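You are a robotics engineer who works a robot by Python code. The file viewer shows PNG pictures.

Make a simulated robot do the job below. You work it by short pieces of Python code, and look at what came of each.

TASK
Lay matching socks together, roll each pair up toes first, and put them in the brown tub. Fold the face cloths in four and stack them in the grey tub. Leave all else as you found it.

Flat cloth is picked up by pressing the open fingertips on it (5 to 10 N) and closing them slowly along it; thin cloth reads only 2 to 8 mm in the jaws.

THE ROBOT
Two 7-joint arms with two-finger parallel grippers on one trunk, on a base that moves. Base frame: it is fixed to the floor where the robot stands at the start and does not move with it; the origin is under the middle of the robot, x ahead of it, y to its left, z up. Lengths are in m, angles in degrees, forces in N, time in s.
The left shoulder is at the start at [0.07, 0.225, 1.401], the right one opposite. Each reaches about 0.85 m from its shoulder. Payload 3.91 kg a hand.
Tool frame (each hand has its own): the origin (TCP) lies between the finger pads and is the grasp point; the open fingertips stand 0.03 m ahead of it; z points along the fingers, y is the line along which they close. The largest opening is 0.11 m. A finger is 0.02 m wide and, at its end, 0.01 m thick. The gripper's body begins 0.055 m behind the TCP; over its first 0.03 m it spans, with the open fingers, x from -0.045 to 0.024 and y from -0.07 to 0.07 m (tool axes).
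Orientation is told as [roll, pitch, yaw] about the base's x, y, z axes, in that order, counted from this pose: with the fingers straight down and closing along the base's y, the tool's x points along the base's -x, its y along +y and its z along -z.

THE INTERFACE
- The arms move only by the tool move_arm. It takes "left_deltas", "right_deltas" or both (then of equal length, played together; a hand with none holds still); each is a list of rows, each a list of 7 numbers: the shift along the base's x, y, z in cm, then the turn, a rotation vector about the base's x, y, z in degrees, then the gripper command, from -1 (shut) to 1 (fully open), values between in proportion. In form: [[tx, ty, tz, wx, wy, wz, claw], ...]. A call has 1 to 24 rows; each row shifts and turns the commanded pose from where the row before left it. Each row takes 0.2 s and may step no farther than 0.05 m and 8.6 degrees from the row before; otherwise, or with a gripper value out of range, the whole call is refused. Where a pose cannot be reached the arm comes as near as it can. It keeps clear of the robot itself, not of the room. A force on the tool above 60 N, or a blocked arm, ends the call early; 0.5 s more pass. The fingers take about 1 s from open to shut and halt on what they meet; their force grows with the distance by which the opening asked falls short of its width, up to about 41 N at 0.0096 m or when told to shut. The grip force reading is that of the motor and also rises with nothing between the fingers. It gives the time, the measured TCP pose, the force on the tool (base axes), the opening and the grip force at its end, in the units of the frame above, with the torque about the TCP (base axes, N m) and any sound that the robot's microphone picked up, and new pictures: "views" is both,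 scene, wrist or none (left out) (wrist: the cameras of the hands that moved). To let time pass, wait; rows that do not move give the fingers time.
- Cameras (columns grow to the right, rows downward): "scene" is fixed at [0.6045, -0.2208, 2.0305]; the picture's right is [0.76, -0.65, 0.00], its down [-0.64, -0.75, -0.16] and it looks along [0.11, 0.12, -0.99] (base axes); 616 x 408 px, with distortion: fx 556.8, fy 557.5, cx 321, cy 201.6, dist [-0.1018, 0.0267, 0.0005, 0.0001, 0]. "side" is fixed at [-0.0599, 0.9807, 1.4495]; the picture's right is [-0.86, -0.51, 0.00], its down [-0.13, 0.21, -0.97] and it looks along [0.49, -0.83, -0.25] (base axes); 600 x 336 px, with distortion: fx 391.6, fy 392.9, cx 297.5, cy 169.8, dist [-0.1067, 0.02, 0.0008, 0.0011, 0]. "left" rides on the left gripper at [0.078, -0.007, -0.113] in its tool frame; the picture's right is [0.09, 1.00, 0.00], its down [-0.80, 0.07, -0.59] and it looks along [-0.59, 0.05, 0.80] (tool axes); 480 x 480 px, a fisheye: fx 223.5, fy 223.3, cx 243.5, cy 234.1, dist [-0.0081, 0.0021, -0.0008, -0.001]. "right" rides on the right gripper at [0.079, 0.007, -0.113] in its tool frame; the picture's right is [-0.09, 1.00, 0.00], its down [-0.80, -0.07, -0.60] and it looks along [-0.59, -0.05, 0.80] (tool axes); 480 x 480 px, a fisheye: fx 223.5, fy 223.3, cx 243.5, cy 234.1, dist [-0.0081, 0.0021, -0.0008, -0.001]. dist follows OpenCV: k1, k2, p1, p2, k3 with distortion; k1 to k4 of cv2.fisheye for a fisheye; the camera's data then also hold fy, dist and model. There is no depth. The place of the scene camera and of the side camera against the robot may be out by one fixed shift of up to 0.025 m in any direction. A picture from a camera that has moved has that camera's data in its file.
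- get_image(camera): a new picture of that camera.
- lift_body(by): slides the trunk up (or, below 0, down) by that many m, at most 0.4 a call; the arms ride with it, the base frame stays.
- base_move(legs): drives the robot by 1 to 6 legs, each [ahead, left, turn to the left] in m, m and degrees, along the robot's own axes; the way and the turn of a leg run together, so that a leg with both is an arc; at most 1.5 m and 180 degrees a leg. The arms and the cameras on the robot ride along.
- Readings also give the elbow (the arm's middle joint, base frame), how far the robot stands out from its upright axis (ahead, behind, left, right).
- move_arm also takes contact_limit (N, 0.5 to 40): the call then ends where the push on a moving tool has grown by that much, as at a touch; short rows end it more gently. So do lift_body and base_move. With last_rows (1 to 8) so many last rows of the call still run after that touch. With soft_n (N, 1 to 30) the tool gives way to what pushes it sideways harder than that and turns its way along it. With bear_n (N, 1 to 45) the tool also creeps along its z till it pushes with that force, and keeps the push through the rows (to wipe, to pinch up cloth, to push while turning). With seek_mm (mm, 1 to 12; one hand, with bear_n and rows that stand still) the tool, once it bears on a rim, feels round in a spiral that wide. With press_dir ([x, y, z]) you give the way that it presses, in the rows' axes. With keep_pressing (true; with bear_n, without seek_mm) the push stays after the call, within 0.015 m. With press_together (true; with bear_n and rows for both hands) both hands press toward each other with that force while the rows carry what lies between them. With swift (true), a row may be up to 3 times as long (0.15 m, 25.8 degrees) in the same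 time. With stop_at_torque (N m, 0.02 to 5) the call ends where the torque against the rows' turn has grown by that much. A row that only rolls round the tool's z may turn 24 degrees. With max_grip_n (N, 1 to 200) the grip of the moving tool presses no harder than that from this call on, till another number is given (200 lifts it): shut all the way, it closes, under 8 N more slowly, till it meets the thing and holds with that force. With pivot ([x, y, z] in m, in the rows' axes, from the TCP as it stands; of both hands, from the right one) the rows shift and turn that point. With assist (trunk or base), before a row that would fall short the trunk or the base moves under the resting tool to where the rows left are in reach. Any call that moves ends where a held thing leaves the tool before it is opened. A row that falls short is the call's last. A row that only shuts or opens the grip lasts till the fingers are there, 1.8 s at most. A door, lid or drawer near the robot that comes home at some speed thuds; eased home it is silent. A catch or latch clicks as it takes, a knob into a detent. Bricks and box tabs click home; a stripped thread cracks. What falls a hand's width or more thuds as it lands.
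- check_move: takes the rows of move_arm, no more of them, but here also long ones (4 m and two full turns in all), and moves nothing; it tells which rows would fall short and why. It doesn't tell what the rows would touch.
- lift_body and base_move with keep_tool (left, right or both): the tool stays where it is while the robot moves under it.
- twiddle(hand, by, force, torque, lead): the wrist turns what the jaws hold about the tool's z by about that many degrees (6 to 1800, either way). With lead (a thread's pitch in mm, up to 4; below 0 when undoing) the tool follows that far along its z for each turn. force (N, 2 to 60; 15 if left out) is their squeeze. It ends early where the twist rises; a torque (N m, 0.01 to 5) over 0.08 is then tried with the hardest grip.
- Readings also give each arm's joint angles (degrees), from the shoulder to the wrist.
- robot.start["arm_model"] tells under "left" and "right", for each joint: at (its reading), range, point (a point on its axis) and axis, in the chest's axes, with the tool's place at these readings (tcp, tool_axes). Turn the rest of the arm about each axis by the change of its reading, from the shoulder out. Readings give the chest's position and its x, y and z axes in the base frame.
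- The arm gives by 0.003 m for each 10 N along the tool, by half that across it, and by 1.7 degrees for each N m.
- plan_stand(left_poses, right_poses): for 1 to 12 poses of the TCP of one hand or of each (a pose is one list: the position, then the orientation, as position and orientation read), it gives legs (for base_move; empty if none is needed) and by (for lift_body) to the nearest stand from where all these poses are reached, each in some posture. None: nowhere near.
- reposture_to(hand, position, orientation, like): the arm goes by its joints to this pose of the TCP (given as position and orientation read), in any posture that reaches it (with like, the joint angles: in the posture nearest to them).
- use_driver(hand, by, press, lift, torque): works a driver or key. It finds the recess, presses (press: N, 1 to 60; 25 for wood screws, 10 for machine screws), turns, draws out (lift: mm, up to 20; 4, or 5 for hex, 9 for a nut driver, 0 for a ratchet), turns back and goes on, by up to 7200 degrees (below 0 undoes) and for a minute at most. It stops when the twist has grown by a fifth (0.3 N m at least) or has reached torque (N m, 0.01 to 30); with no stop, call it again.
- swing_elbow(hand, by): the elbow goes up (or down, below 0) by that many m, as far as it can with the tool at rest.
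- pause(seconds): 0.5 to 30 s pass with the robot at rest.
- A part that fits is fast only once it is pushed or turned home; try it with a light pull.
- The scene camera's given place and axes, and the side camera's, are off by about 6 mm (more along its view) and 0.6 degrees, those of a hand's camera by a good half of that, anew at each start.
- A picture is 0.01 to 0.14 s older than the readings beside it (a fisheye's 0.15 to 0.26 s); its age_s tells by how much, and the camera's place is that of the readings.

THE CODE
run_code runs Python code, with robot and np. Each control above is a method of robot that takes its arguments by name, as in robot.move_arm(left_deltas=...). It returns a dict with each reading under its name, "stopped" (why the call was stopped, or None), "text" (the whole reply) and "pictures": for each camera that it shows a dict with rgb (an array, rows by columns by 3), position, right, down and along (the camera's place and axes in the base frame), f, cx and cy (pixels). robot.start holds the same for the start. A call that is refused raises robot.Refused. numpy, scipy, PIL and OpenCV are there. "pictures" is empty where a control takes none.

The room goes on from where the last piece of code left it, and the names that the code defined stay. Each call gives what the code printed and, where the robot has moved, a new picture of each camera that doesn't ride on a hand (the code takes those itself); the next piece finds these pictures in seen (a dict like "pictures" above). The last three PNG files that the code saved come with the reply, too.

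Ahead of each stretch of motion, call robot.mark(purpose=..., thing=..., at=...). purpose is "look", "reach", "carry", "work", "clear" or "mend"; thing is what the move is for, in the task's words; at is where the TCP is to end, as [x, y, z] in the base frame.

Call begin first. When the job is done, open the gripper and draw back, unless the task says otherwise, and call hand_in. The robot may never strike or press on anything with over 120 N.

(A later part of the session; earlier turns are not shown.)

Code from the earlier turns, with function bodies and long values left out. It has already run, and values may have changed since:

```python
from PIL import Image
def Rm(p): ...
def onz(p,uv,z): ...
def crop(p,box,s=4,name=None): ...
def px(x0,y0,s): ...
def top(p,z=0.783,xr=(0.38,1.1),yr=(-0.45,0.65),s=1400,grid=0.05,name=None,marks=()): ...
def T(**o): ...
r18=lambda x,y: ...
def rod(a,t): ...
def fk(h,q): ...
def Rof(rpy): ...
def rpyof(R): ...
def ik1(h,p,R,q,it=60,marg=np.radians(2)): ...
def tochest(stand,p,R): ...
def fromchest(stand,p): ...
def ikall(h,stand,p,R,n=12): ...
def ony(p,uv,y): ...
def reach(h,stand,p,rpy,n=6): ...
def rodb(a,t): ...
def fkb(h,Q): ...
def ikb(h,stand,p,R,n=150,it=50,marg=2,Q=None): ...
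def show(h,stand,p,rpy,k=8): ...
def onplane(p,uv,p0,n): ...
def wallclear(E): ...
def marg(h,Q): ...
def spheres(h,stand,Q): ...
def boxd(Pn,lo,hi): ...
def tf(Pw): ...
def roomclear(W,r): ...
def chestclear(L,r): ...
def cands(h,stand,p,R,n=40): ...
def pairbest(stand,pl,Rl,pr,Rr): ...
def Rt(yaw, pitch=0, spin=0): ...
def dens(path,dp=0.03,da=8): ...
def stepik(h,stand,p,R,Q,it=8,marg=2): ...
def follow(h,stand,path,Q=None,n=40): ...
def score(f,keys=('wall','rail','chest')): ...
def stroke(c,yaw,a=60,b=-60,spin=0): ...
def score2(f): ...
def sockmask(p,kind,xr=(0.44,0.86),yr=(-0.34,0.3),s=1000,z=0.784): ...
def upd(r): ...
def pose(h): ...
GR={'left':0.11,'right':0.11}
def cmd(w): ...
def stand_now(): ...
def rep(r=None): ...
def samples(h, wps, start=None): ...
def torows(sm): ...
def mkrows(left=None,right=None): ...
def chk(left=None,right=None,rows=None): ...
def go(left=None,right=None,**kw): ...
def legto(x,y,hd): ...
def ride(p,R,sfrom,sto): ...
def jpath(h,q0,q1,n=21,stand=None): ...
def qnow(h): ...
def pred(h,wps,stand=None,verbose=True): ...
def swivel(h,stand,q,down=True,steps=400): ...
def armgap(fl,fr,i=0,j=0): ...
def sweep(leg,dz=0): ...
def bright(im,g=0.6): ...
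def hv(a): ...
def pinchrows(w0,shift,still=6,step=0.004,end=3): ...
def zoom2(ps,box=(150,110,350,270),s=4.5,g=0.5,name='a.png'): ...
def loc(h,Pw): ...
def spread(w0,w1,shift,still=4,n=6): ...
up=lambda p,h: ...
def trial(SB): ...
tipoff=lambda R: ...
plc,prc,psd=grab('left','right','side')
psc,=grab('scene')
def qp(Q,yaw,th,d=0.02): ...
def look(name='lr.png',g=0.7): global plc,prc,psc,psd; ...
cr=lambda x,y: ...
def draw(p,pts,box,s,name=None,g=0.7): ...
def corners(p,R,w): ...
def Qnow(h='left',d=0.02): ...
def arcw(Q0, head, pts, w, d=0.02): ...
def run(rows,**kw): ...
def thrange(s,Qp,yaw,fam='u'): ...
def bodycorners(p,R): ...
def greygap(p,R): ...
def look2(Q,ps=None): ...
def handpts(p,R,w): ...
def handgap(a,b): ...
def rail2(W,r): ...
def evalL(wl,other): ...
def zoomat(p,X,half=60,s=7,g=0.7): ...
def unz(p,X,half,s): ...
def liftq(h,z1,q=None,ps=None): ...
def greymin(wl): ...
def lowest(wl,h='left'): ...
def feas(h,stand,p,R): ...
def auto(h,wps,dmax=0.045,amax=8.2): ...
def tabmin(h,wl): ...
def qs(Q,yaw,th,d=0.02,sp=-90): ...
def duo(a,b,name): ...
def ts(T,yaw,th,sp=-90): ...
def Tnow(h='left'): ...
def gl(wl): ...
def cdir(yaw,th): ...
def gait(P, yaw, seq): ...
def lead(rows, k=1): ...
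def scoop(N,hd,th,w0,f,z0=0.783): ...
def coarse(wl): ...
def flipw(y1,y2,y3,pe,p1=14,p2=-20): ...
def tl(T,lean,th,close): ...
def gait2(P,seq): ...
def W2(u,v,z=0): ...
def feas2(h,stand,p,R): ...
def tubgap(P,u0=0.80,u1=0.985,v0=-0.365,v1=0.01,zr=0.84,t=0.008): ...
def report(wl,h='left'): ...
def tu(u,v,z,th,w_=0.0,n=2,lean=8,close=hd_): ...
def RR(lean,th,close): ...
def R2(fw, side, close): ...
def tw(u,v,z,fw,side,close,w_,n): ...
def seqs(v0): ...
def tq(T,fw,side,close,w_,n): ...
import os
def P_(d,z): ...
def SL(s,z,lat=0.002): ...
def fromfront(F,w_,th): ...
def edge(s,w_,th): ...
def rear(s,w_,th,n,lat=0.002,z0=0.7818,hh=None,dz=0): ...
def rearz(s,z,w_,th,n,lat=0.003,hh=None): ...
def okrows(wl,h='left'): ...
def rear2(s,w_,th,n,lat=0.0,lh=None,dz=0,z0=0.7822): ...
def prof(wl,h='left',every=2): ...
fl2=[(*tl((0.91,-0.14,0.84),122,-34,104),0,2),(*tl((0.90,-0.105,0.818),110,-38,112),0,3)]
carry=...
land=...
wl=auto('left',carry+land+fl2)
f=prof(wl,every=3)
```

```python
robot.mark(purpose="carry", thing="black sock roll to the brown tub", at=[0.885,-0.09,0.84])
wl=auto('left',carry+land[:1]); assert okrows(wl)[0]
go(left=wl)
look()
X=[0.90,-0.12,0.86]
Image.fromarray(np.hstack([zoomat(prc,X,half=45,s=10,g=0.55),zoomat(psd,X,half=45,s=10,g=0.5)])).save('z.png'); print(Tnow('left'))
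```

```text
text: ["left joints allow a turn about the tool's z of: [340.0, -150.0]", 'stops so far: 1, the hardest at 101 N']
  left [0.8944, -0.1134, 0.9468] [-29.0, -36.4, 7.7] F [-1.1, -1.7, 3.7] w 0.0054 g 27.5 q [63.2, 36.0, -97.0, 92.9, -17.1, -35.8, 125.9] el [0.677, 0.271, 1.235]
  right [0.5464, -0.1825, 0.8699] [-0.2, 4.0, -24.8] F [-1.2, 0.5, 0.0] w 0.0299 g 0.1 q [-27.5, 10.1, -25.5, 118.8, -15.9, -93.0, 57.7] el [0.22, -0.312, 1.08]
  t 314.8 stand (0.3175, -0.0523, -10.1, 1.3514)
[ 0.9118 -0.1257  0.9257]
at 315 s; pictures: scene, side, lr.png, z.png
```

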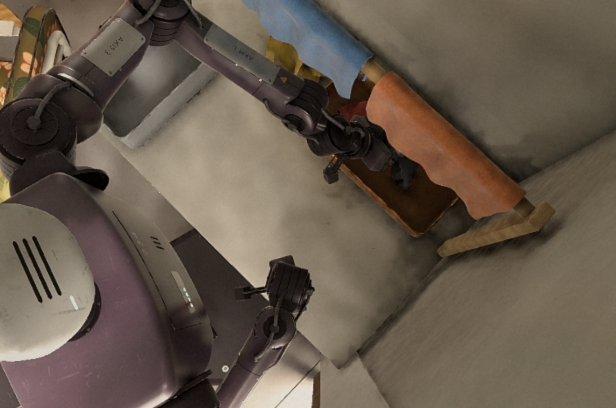

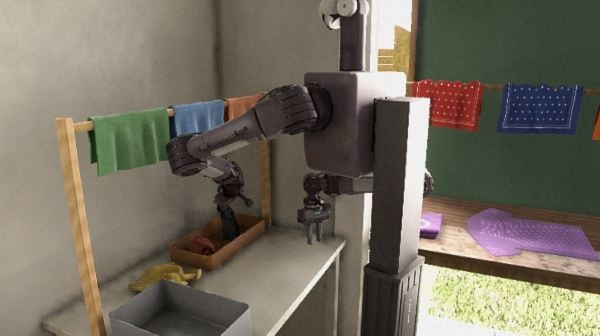

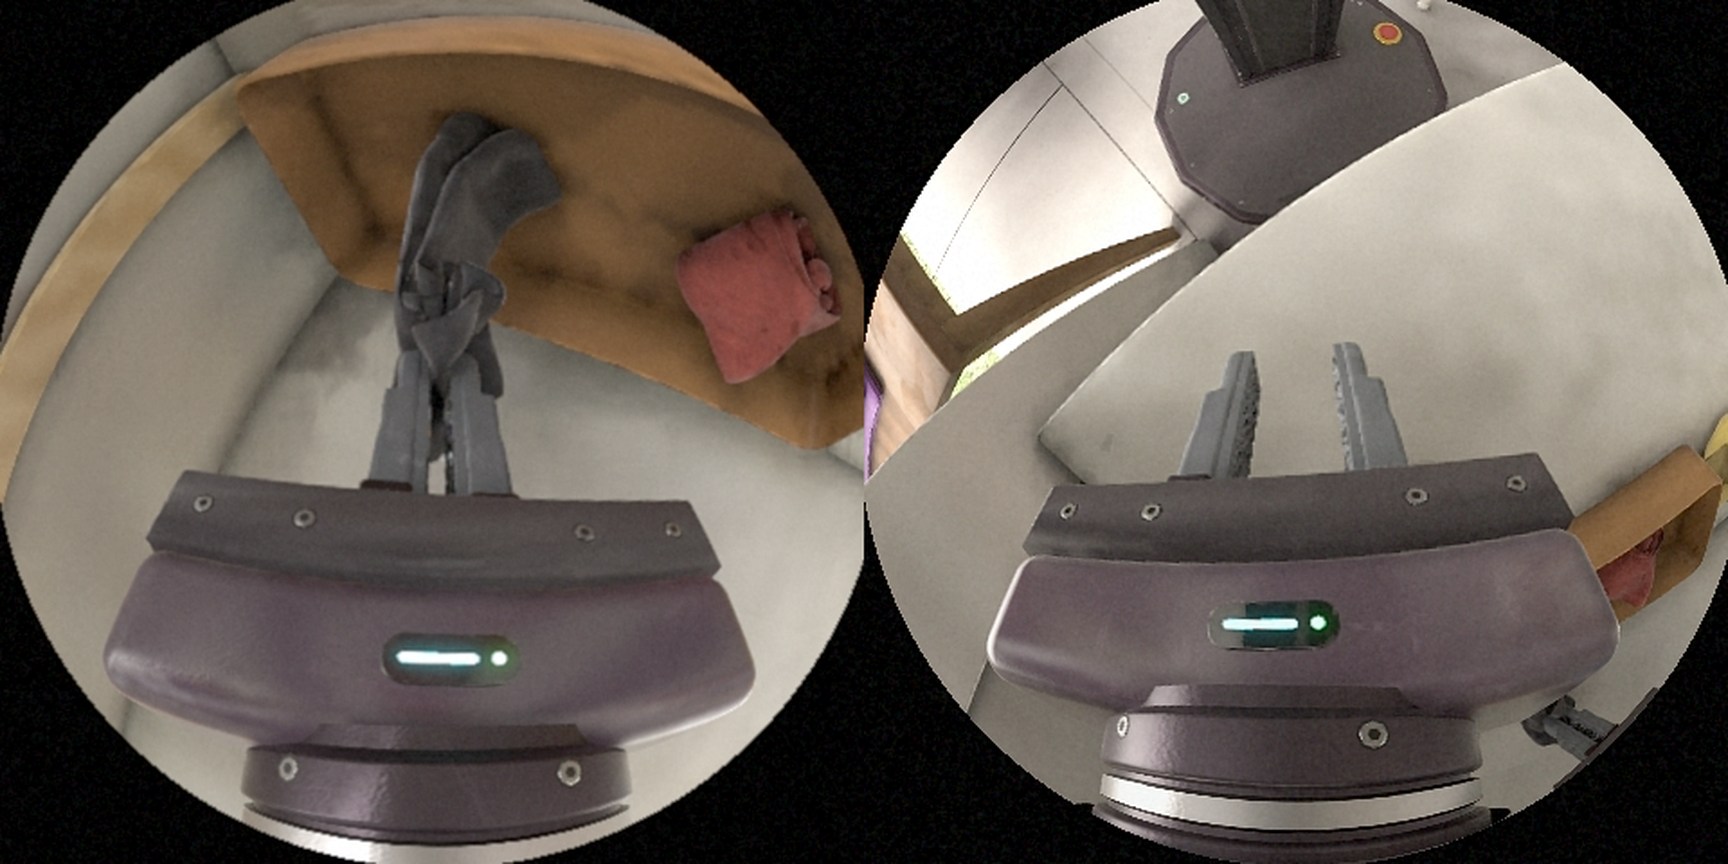

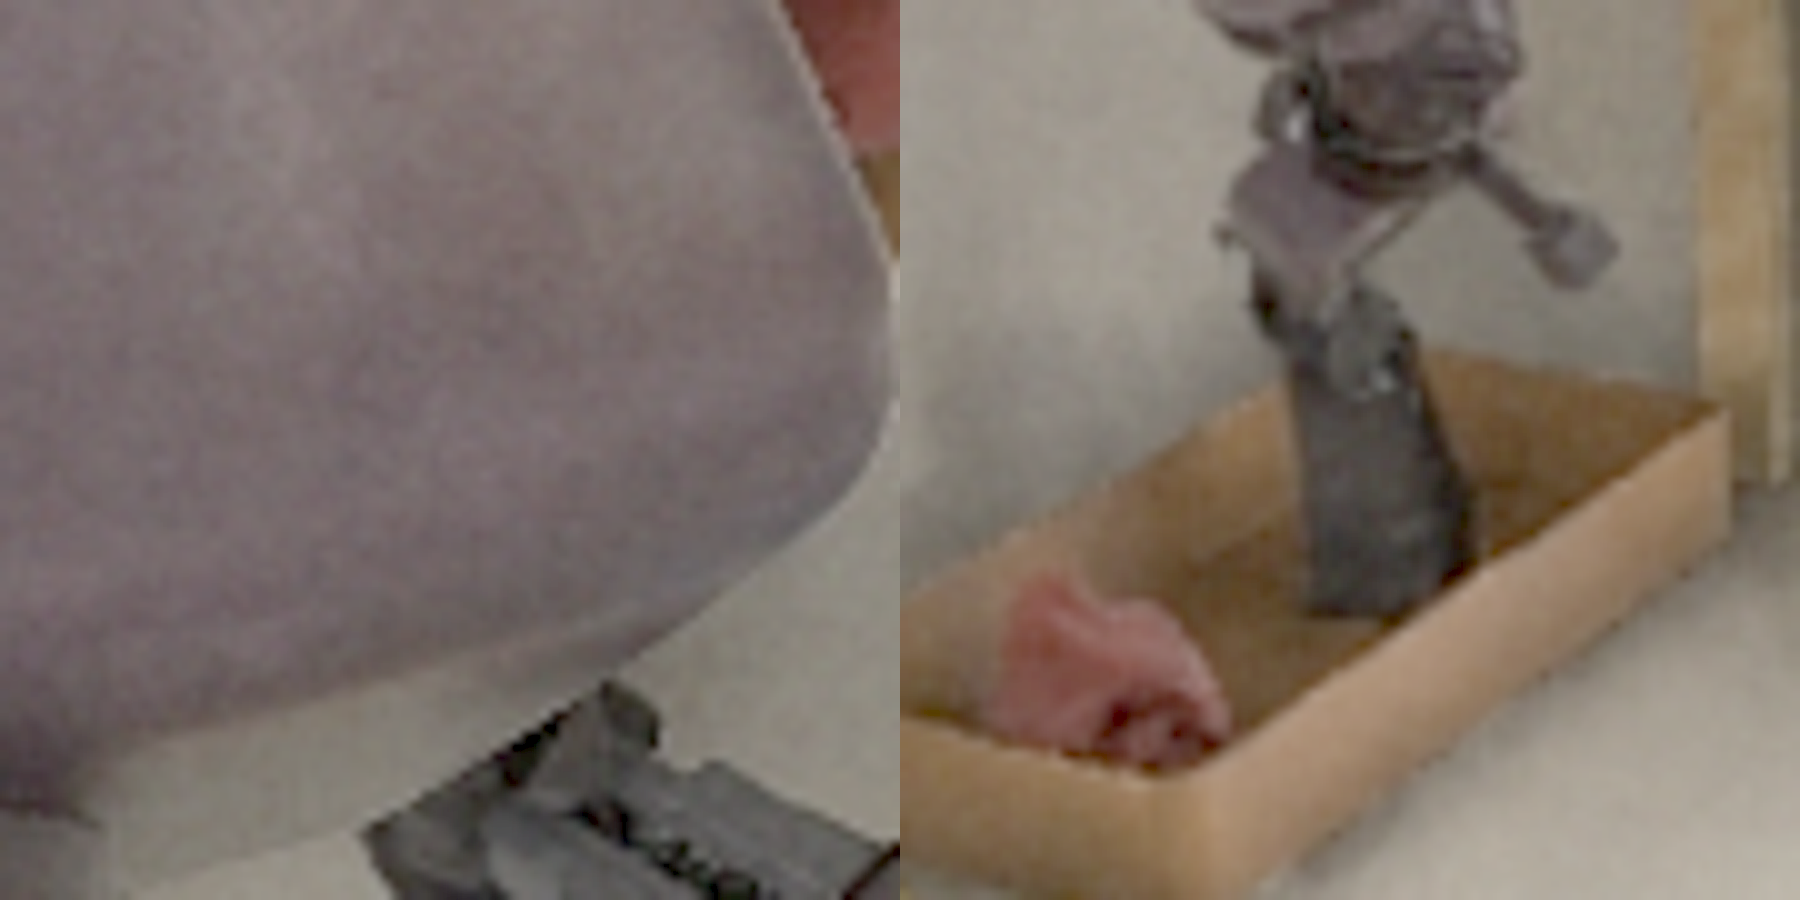

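```python
a=np.asarray(crop(plc,(200,40,340,240),6)); 
X=[0.90,-0.15,0.82]
b=zoomat(psd,X,half=30,s=20,g=0.5)
Image.fromarray(np.hstack([bright(a,0.6),b])).save('z.png')
Image.fromarray(zoomat(psc,X,half=50,s=10,g=0.5)).save('z2.png')
print(plc['position'])
for q in [(465,113),(490,125),(520,130),(560,195)]: print(q,onz(plc,px(0,0,1.8)(*q),0.79).round(3),onz(plc,px(0,0,1.8)(*q),0.81).round(3))
```

```text
[ 0.7663 -0.0825  0.9812]
(465, 113) [[ 0.879 -0.173  0.79 ]] [[ 0.867 -0.163  0.81 ]]
(490, 125) [[ 0.884 -0.158  0.79 ]] [[ 0.872 -0.15   0.81 ]]
(520, 130) [[ 0.883 -0.141  0.79 ]] [[ 0.871 -0.135  0.81 ]]
(560, 195) [[ 0.921 -0.115  0.79 ]] [[ 0.905 -0.111  0.81 ]]
at 315 s; pictures: z2.png
```

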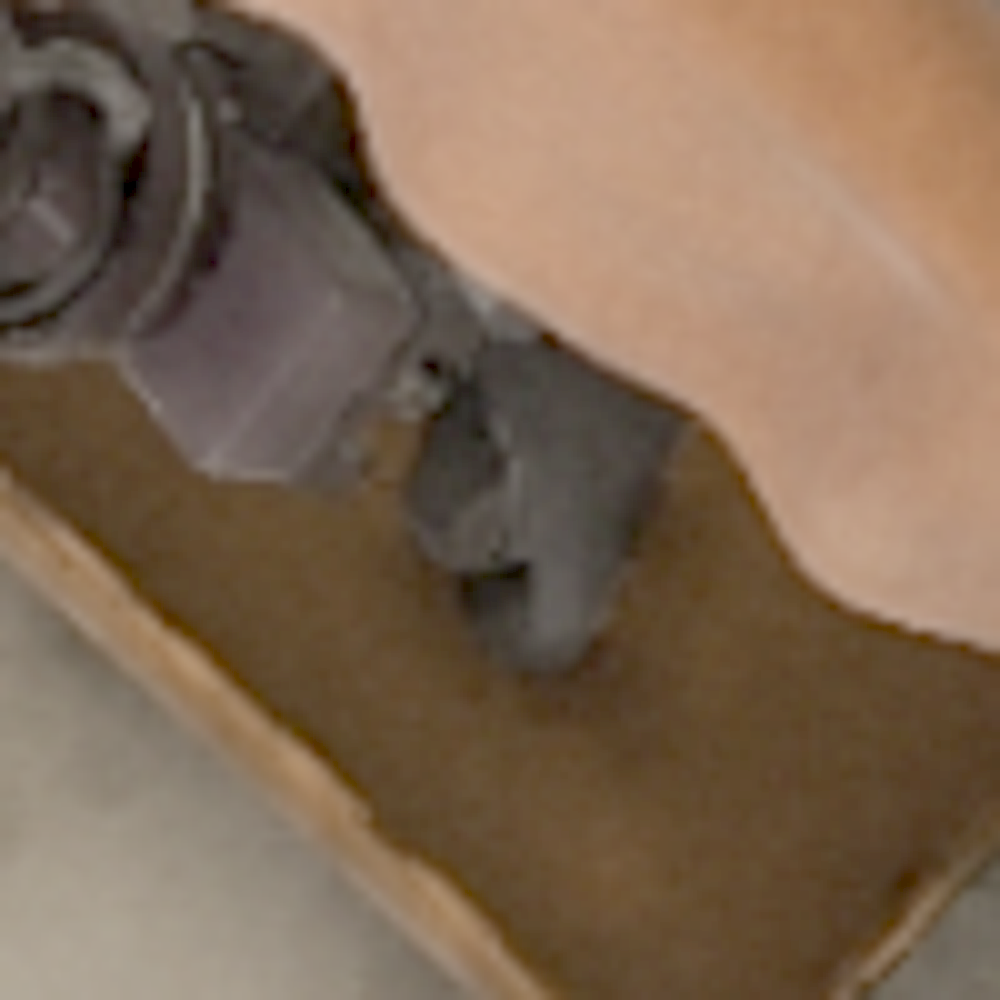

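```python
Image.fromarray(np.hstack([bright(a,0.55),b])).save('z3.png')
```

```text
at 315 s; pictures: none, as the robot has not moved
```

```python
print(a.shape,b.shape,os.listdir('.')[:5])
Image.fromarray(bright(a,0.55)).save('za.png'); Image.fromarray(b).resize((900,900)).save('zb.png')
```

```text
(1200, 840, 3) (1200, 1200, 3) ['now.json', '.link', 't.png', '.new', 'a.png']
at 315 s; pictures: za.png, zb.png
```

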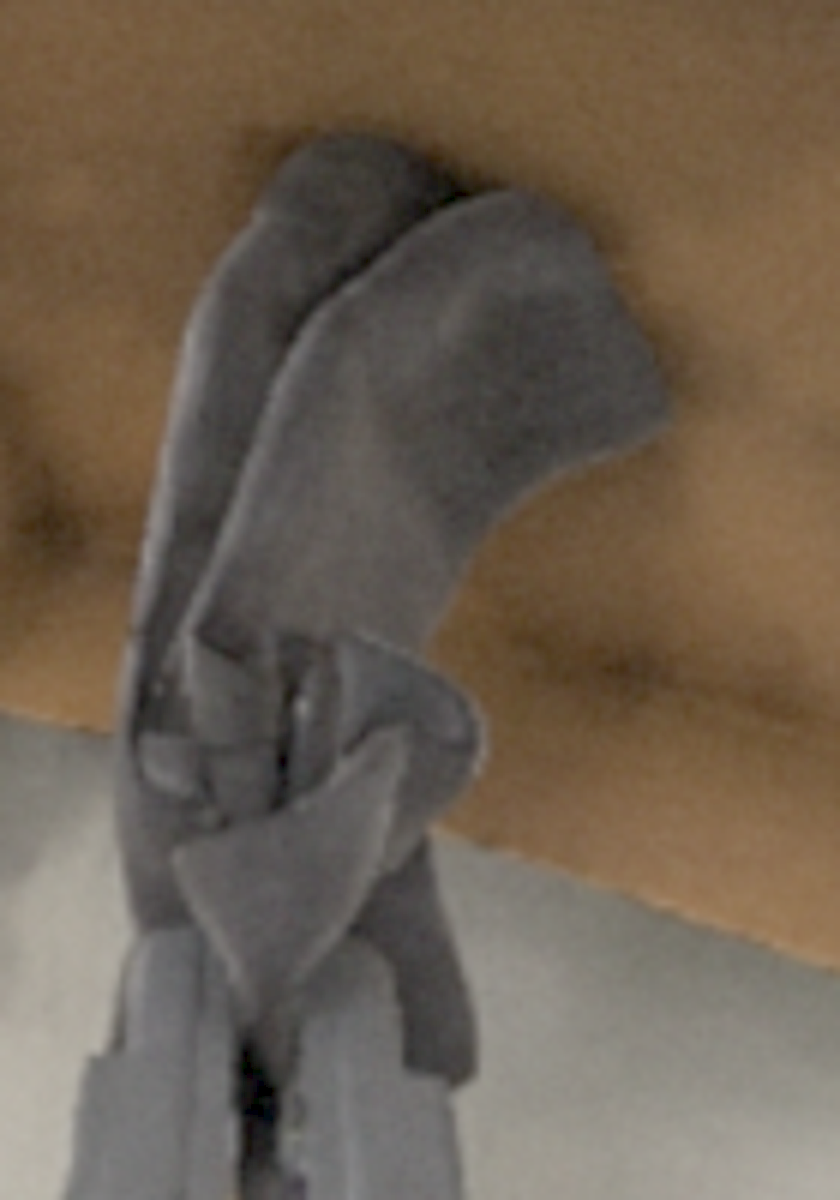

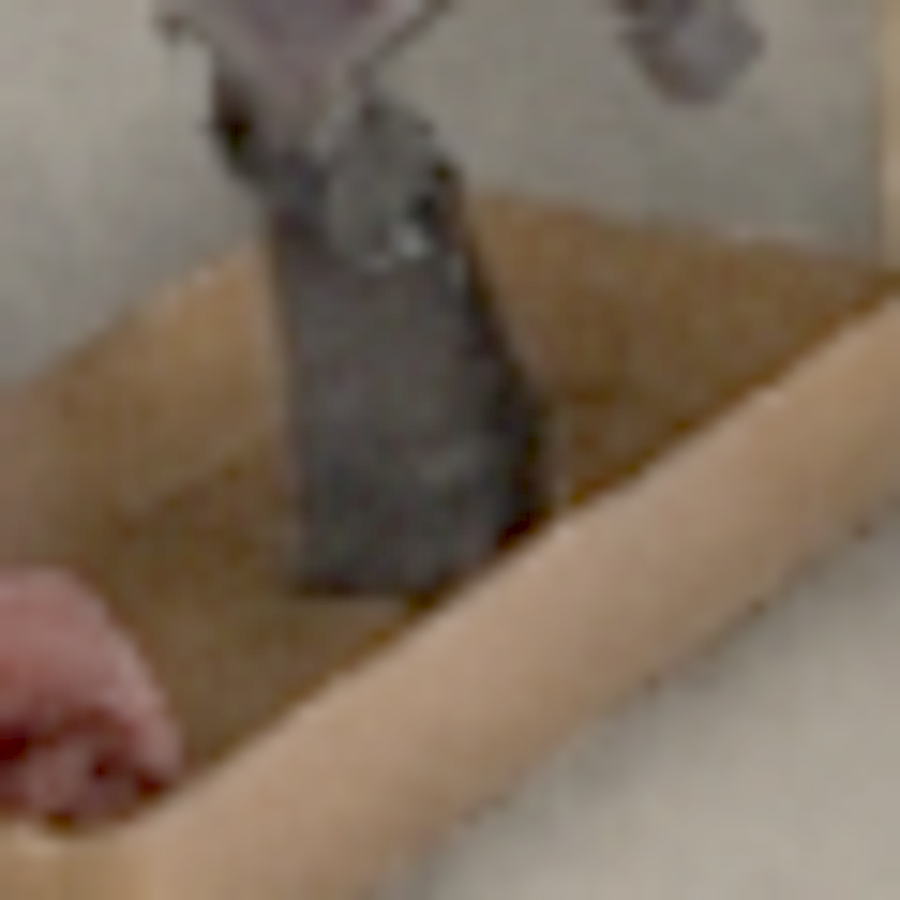

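```python
wl=auto('left',[(*tl((0.926,-0.158,0.885),140,-38,98),0,3),(*tl((0.928,-0.172,0.852),134,-34,108),0,3)])
r,fl=report(wl); assert 'every row' in r['text']
go(left=wl)
look()
a=np.asarray(crop(plc,(170,70,350,250),5)); X=[0.91,-0.16,0.82]
b=zoomat(psd,X,half=30,s=15,g=0.5)
Image.fromarray(np.hstack([bright(a,0.55),b])).save('z.png')
im=top(plc,z=0.788,xr=(0.80,1.02),yr=(-0.28,0.0),s=3500,grid=0.02); Image.fromarray(bright(im,0.6)).save('t.png'); print(Tnow('left'))
```

```text
pred left err 0.0000 [ 57.  18. -86.  63. -31. -22. 143.] el [0.68 0.19 1.19] {'wall': 0.149, 'rail': -0.0, 'postL': 0.195, 'back': 0.15, 'grey': 0.275, 'brown': 0.026, 'chest': 0.121}
 grey 0.355 tub 0.055 rail 0.012 hand 0.12 low 0.844 rows 6
check: every row is in reach
  text: ["left joints allow a turn about the tool's z of: [360.0, -110.0]", 'stops so far: 1, the hardest at 101 N']
  left [0.9164, -0.1597, 0.8765] [-31.0, -14.0, 22.3] F [0.1, -1.2, 1.1] w 0.0048 g 25.7 q [56.7, 19.0, -86.1, 64.9, -31.5, -22.9, 143.2] el [0.68, 0.188, 1.193]
  right [0.5462, -0.1829, 0.8699] [-0.2, 4.0, -24.8] F [-1.2, 0.4, 0.1] w 0.0299 g 0.0 q [-27.5, 10.2, -25.5, 118.9, -15.9, -93.0, 57.7] el [0.22, -0.312, 1.08]
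  t 317.2 stand (0.3175, -0.0522, -10.1, 1.3513)
[ 0.928  -0.1716  0.8515]
at 318 s; pictures: scene, side, lr.png, z.png, t.png
```

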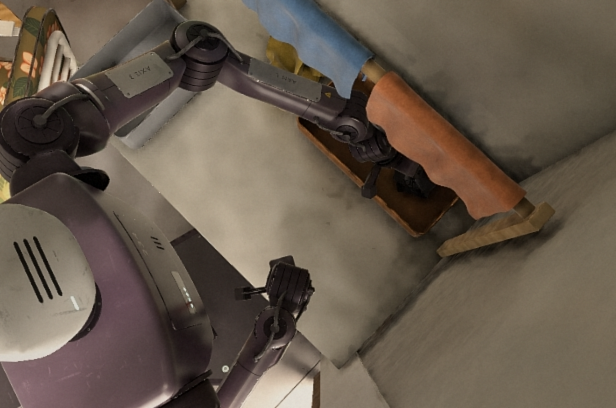

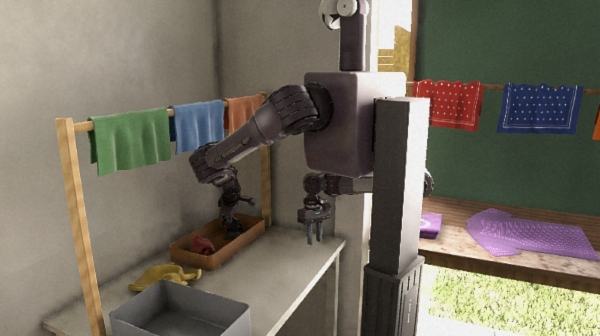

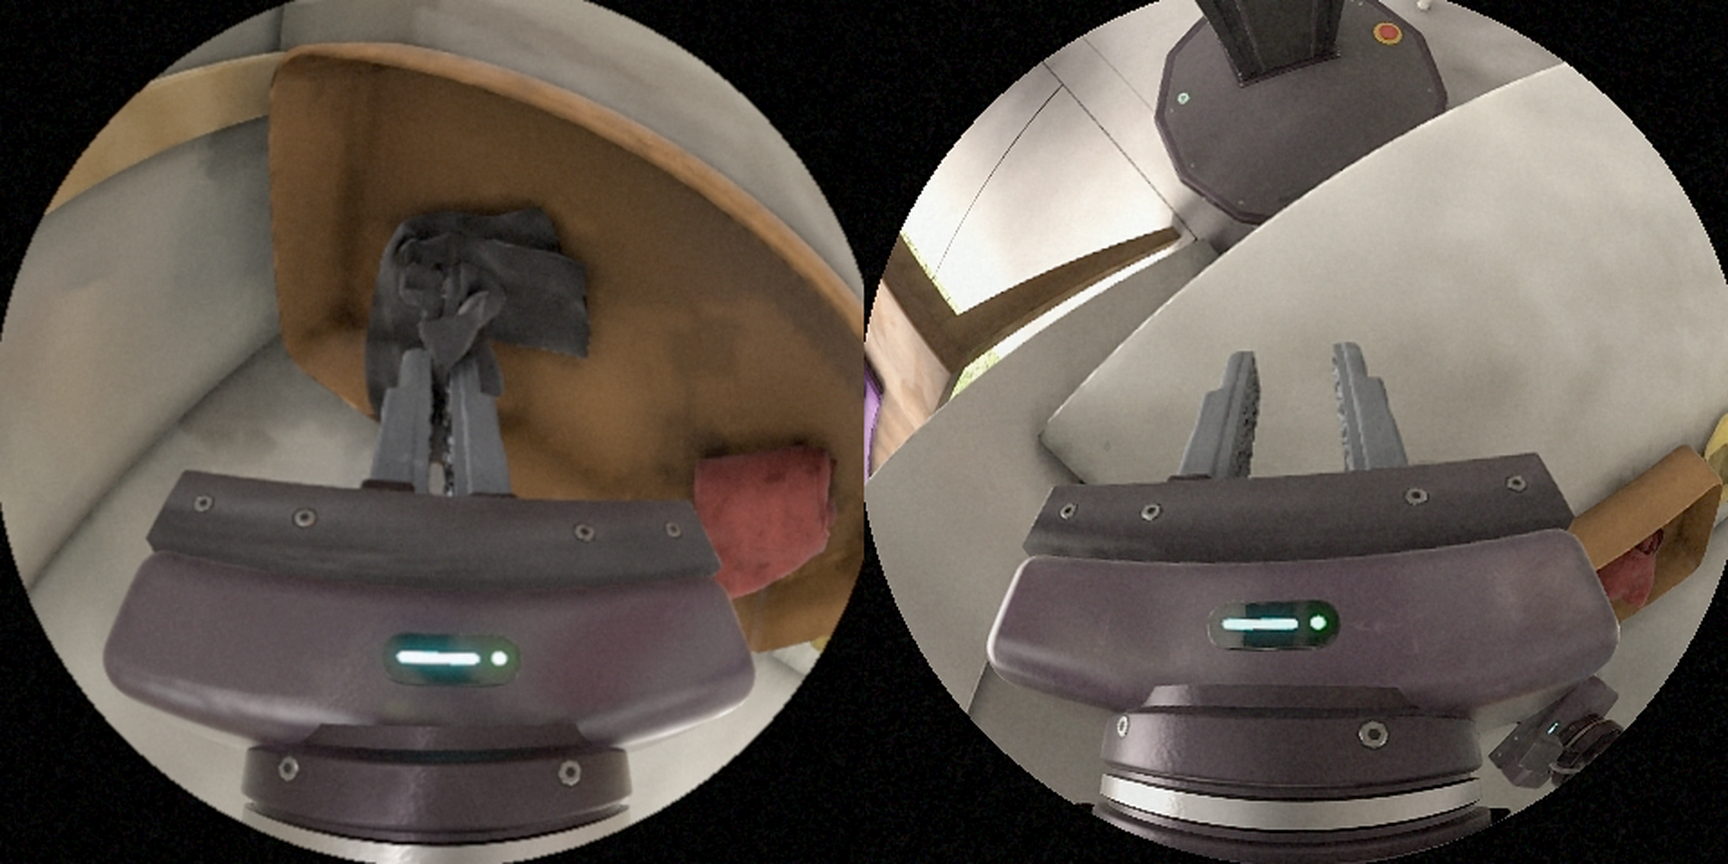

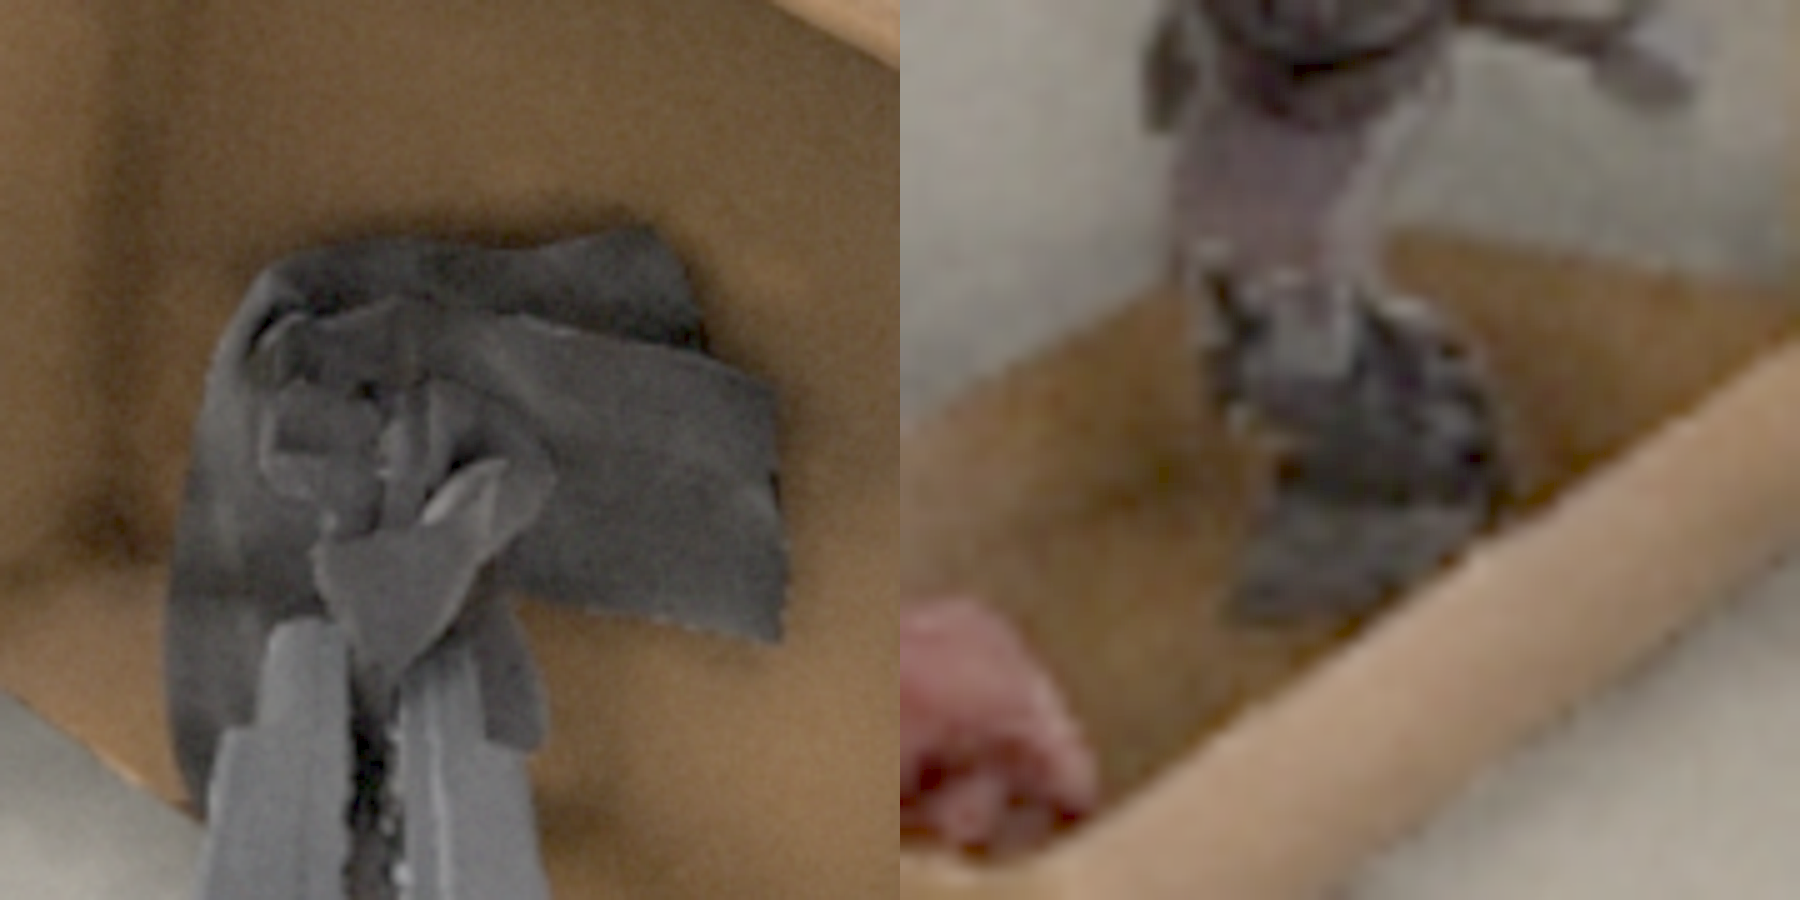

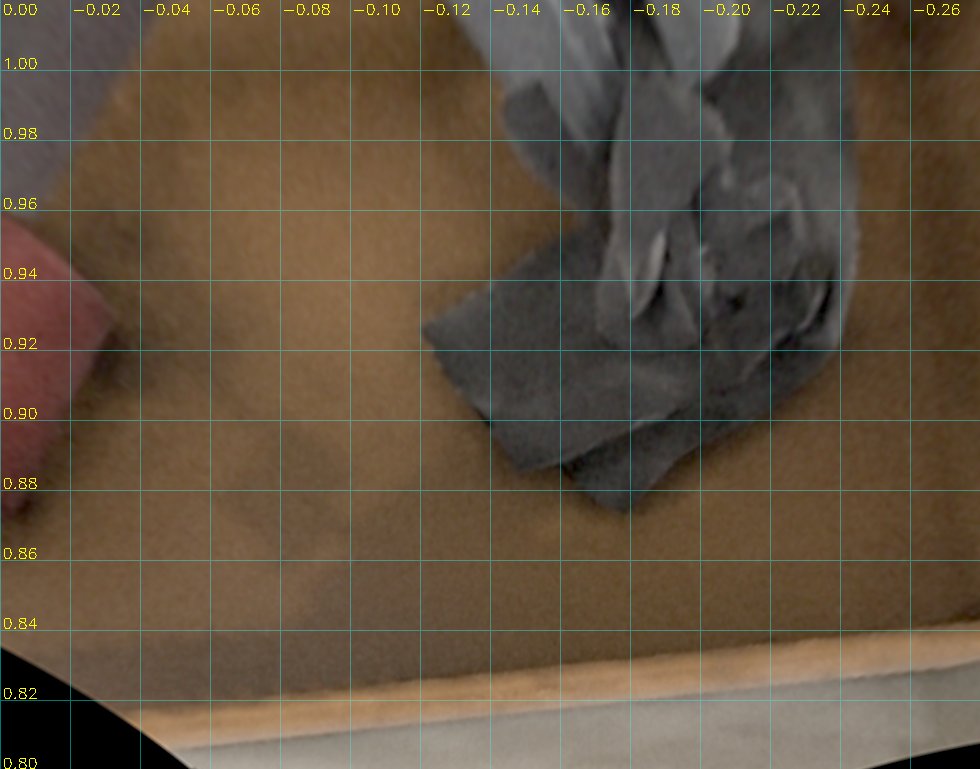

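```python
robot.mark(purpose="work", thing="black socks, last turn", at=[0.902,-0.141,0.84])
wl=auto('left',[(*tl((0.920,-0.166,0.834),128,-37,118),0,2),(*tl((0.912,-0.157,0.816),121,-41,125),0,3)])
r,fl=report(wl); assert 'every row' in r['text']
assert min(tubgap(handpts(*s)) for s in samples('left',wl))>0.008
go(left=wl)
look()
a=np.asarray(crop(plc,(160,100,340,280),5)); X=[0.91,-0.16,0.82]
b=zoomat(psd,X,half=30,s=15,g=0.5)
Image.fromarray(np.hstack([bright(a,0.55),b])).save('z.png'); print(Tnow('left'))
```

```text
pred left err 0.0000 [ 47.  22. -80.  61. -23. -10. 150.] el [0.65 0.21 1.16] {'wall': 0.149, 'rail': 0.01, 'postL': 0.259, 'back': 0.147, 'grey': 0.233, 'brown': -0.013, 'chest': 0.121}
 grey 0.346 tub 0.009 rail 0.023 hand 0.143 low 0.808 rows 5
check: every row is in reach
  text: ["left joints allow a turn about the tool's z of: [360.0, -100.0]", 'stops so far: 1, the hardest at 101 N']
  left [0.9023, -0.1389, 0.8395] [-40.8, 2.3, 33.9] F [0.9, 0.6, 3.4] w 0.0041 g 40.6 q [46.5, 23.2, -78.8, 63.0, -23.6, -10.7, 148.7] el [0.649, 0.215, 1.159]
  right [0.5462, -0.1825, 0.87] [-0.2, 4.0, -24.8] F [-1.2, 0.4, 0.4] w 0.0299 g 0.2 q [-27.5, 10.1, -25.5, 118.9, -15.9, -93.0, 57.7] el [0.22, -0.312, 1.08]
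  t 319.6 stand (0.3176, -0.0522, -10.1, 1.3514)
[ 0.9125 -0.1557  0.8168]
at 322 s; pictures: scene, side, lr.png, z.png
```

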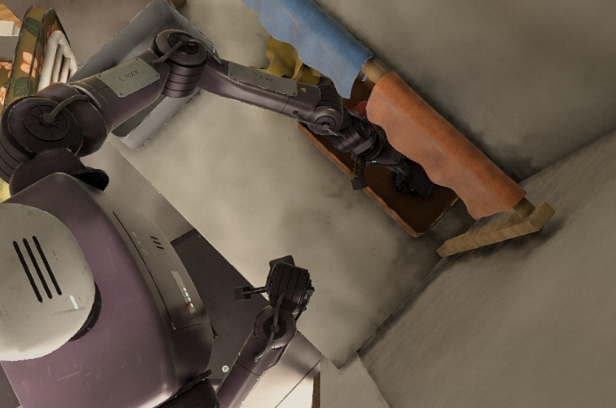

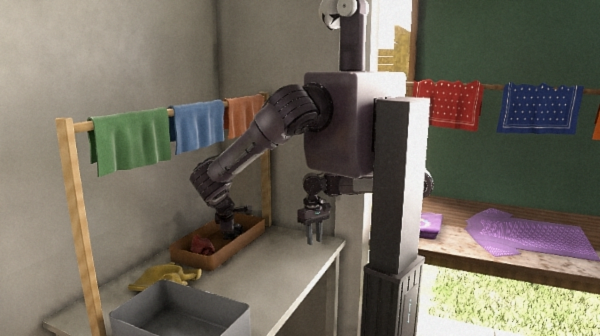

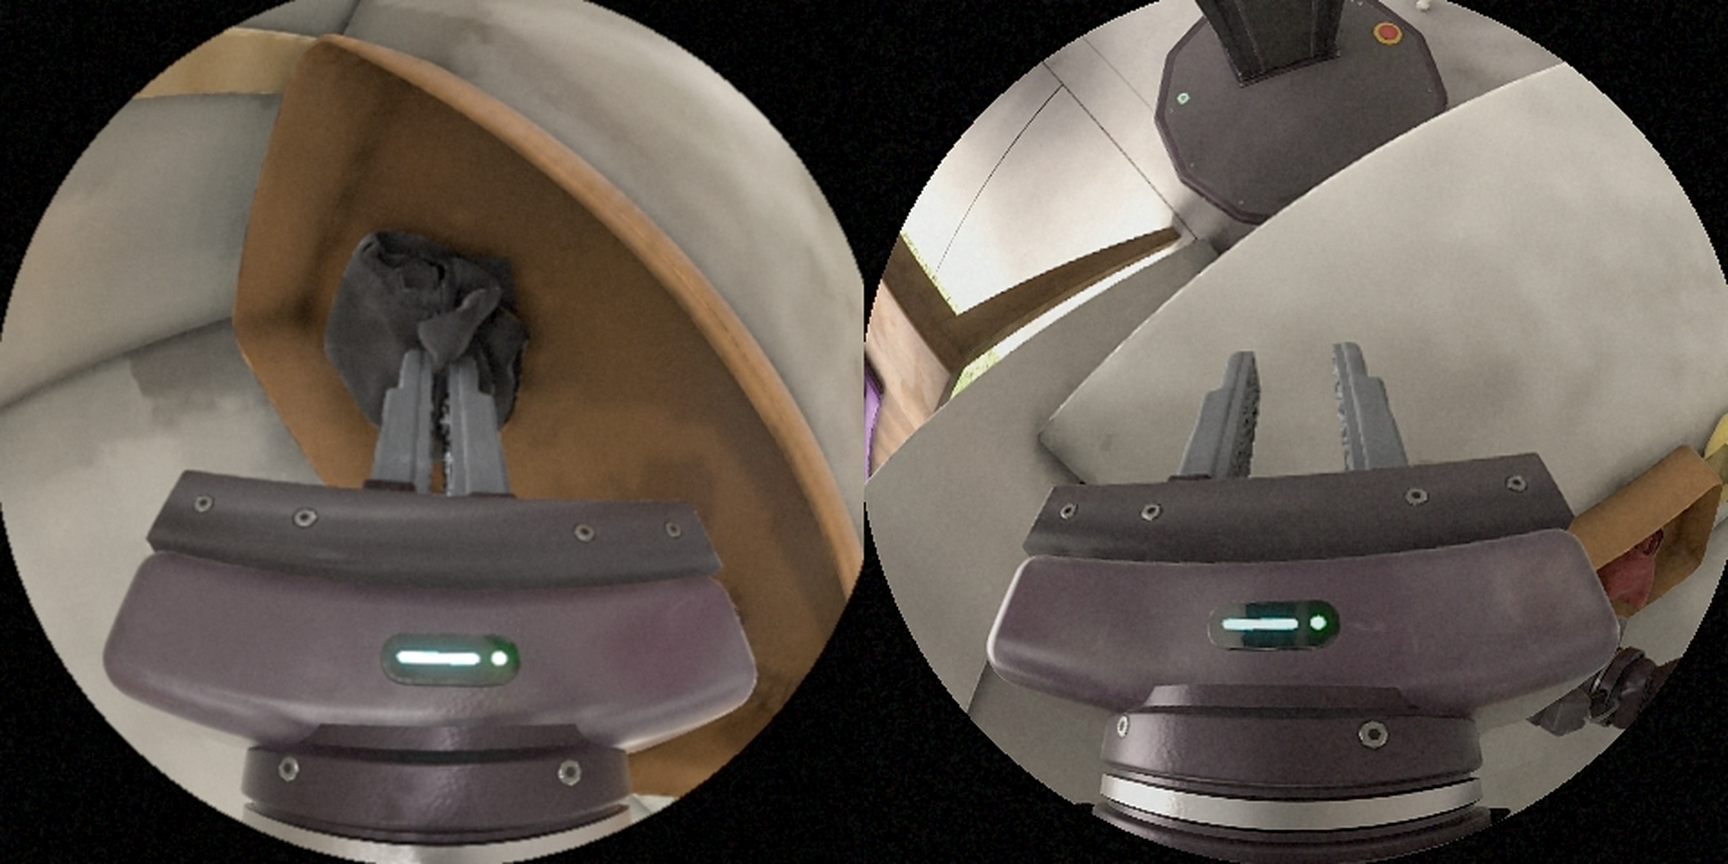

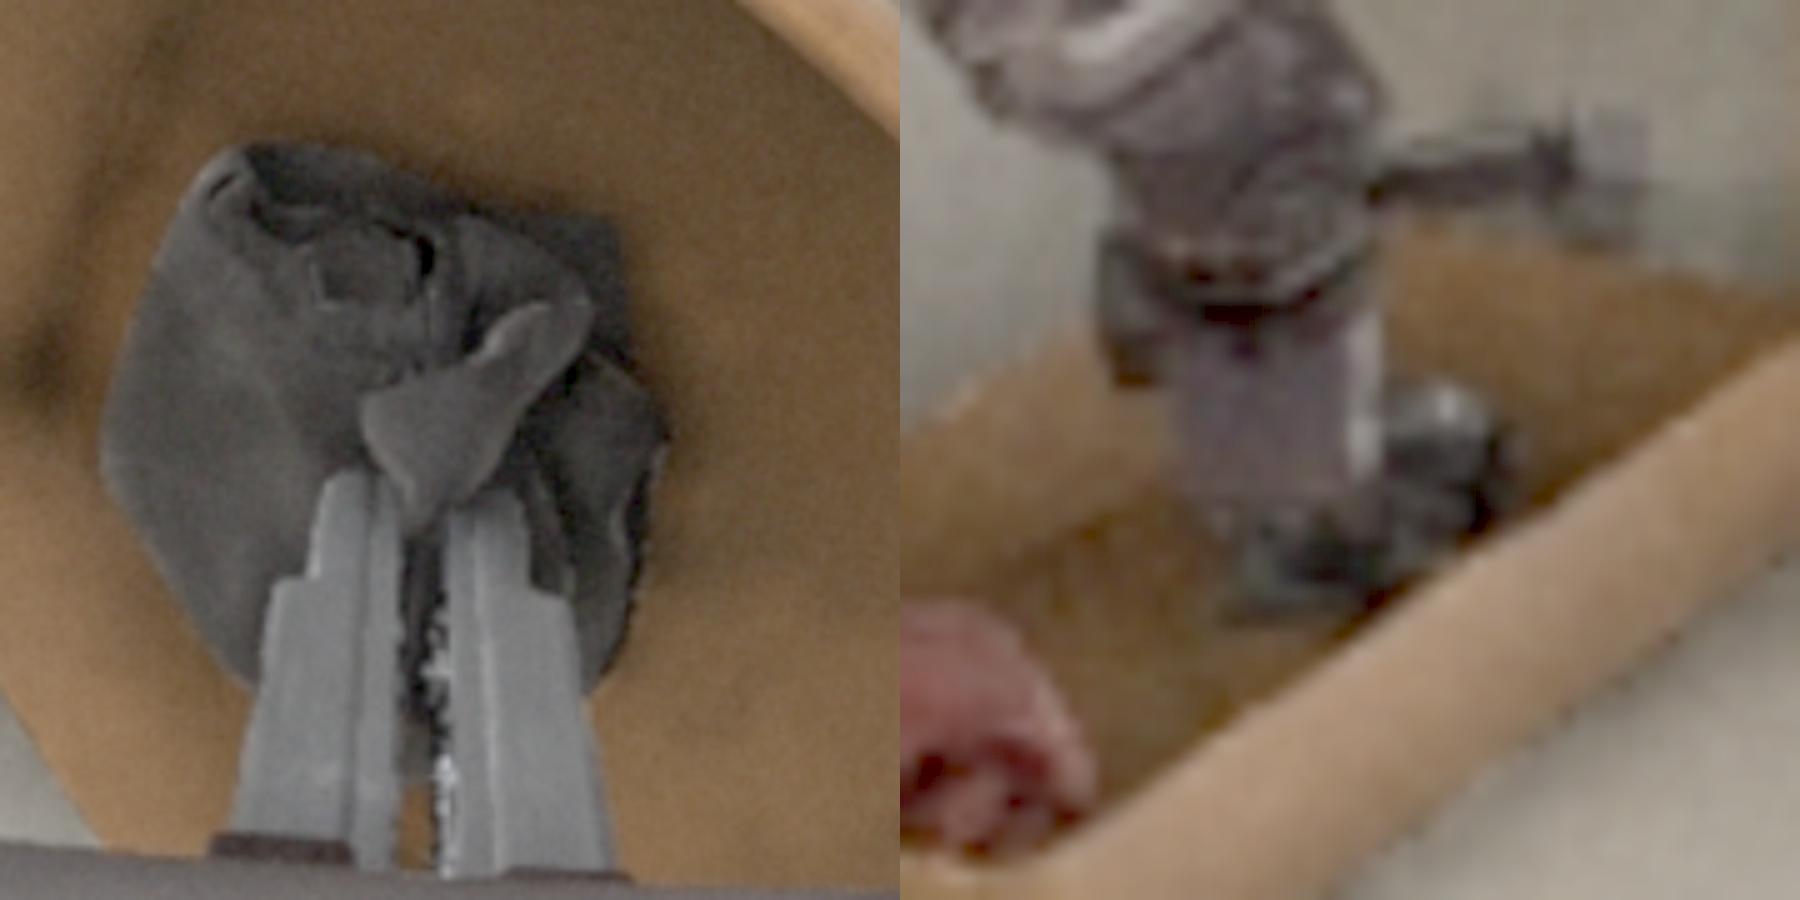

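```python
T1=Tnow('left'); ax=-pose('left')[1][:,2]; up=np.array([0,0,1.])
wl=auto('left',[(*tl(T1+0.003*up,121,-39,125),0.018,2),(*tl(T1+0.028*ax+0.008*up,124,-37,122),0.02,2),(*tl((0.875,-0.115,0.88),140,-36,110),0.03,3)])
r,fl=report(wl); assert 'every row' in r['text']
assert min(tubgap(handpts(*s)) for s in samples('left',wl))>0.008
robot.mark(purpose="clear", thing="black sock roll", at=[0.86,-0.104,0.904])
rows=mkrows(left=wl)['left']; rows=lead(rows); rows[0][6]=cmd(0.018)
run({'left':rows})
look()
X=[0.92,-0.17,0.80]
Image.fromarray(np.hstack([zoomat(plc,X,half=64,s=7,g=0.5),zoomat(psd,X,half=32,s=14,g=0.5)])).save('z.png'); print(Tnow('left'))
```

```text
pred left err 0.0000 [ 52.  34. -85.  89. -29. -35. 145.] el [0.66 0.27 1.19] {'wall': 0.19, 'rail': 0.027, 'postL': 0.203, 'back': 0.144, 'grey': 0.232, 'brown': -0.012, 'chest': 0.121}
 grey 0.333 tub 0.011 rail 0.04 hand 0.101 low 0.806 rows 7
check: every row is in reach
  text: ["left joints allow a turn about the tool's z of: [360.0, -120.0]", 'stops so far: 1, the hardest at 101 N']
  left [0.8605, -0.1046, 0.9036] [-32.2, -17.0, 24.8] F [-0.4, -1.7, 1.4] w 0.0303 g 0.1 q [52.3, 35.2, -85.0, 90.4, -28.5, -34.7, 145.0] el [0.655, 0.271, 1.196]
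  right [0.5462, -0.1825, 0.87] [-0.2, 4.0, -24.8] F [-1.3, 0.1, 0.4] w 0.0299 g 0.0 q [-27.5, 10.1, -25.4, 118.9, -15.9, -93.0, 57.6] el [0.22, -0.312, 1.079]
  t 325.4 stand (0.3175, -0.0522, -10.1, 1.351)
[ 0.8739 -0.116   0.8793]
at 325 s; pictures: scene, side, lr.png, z.png
```

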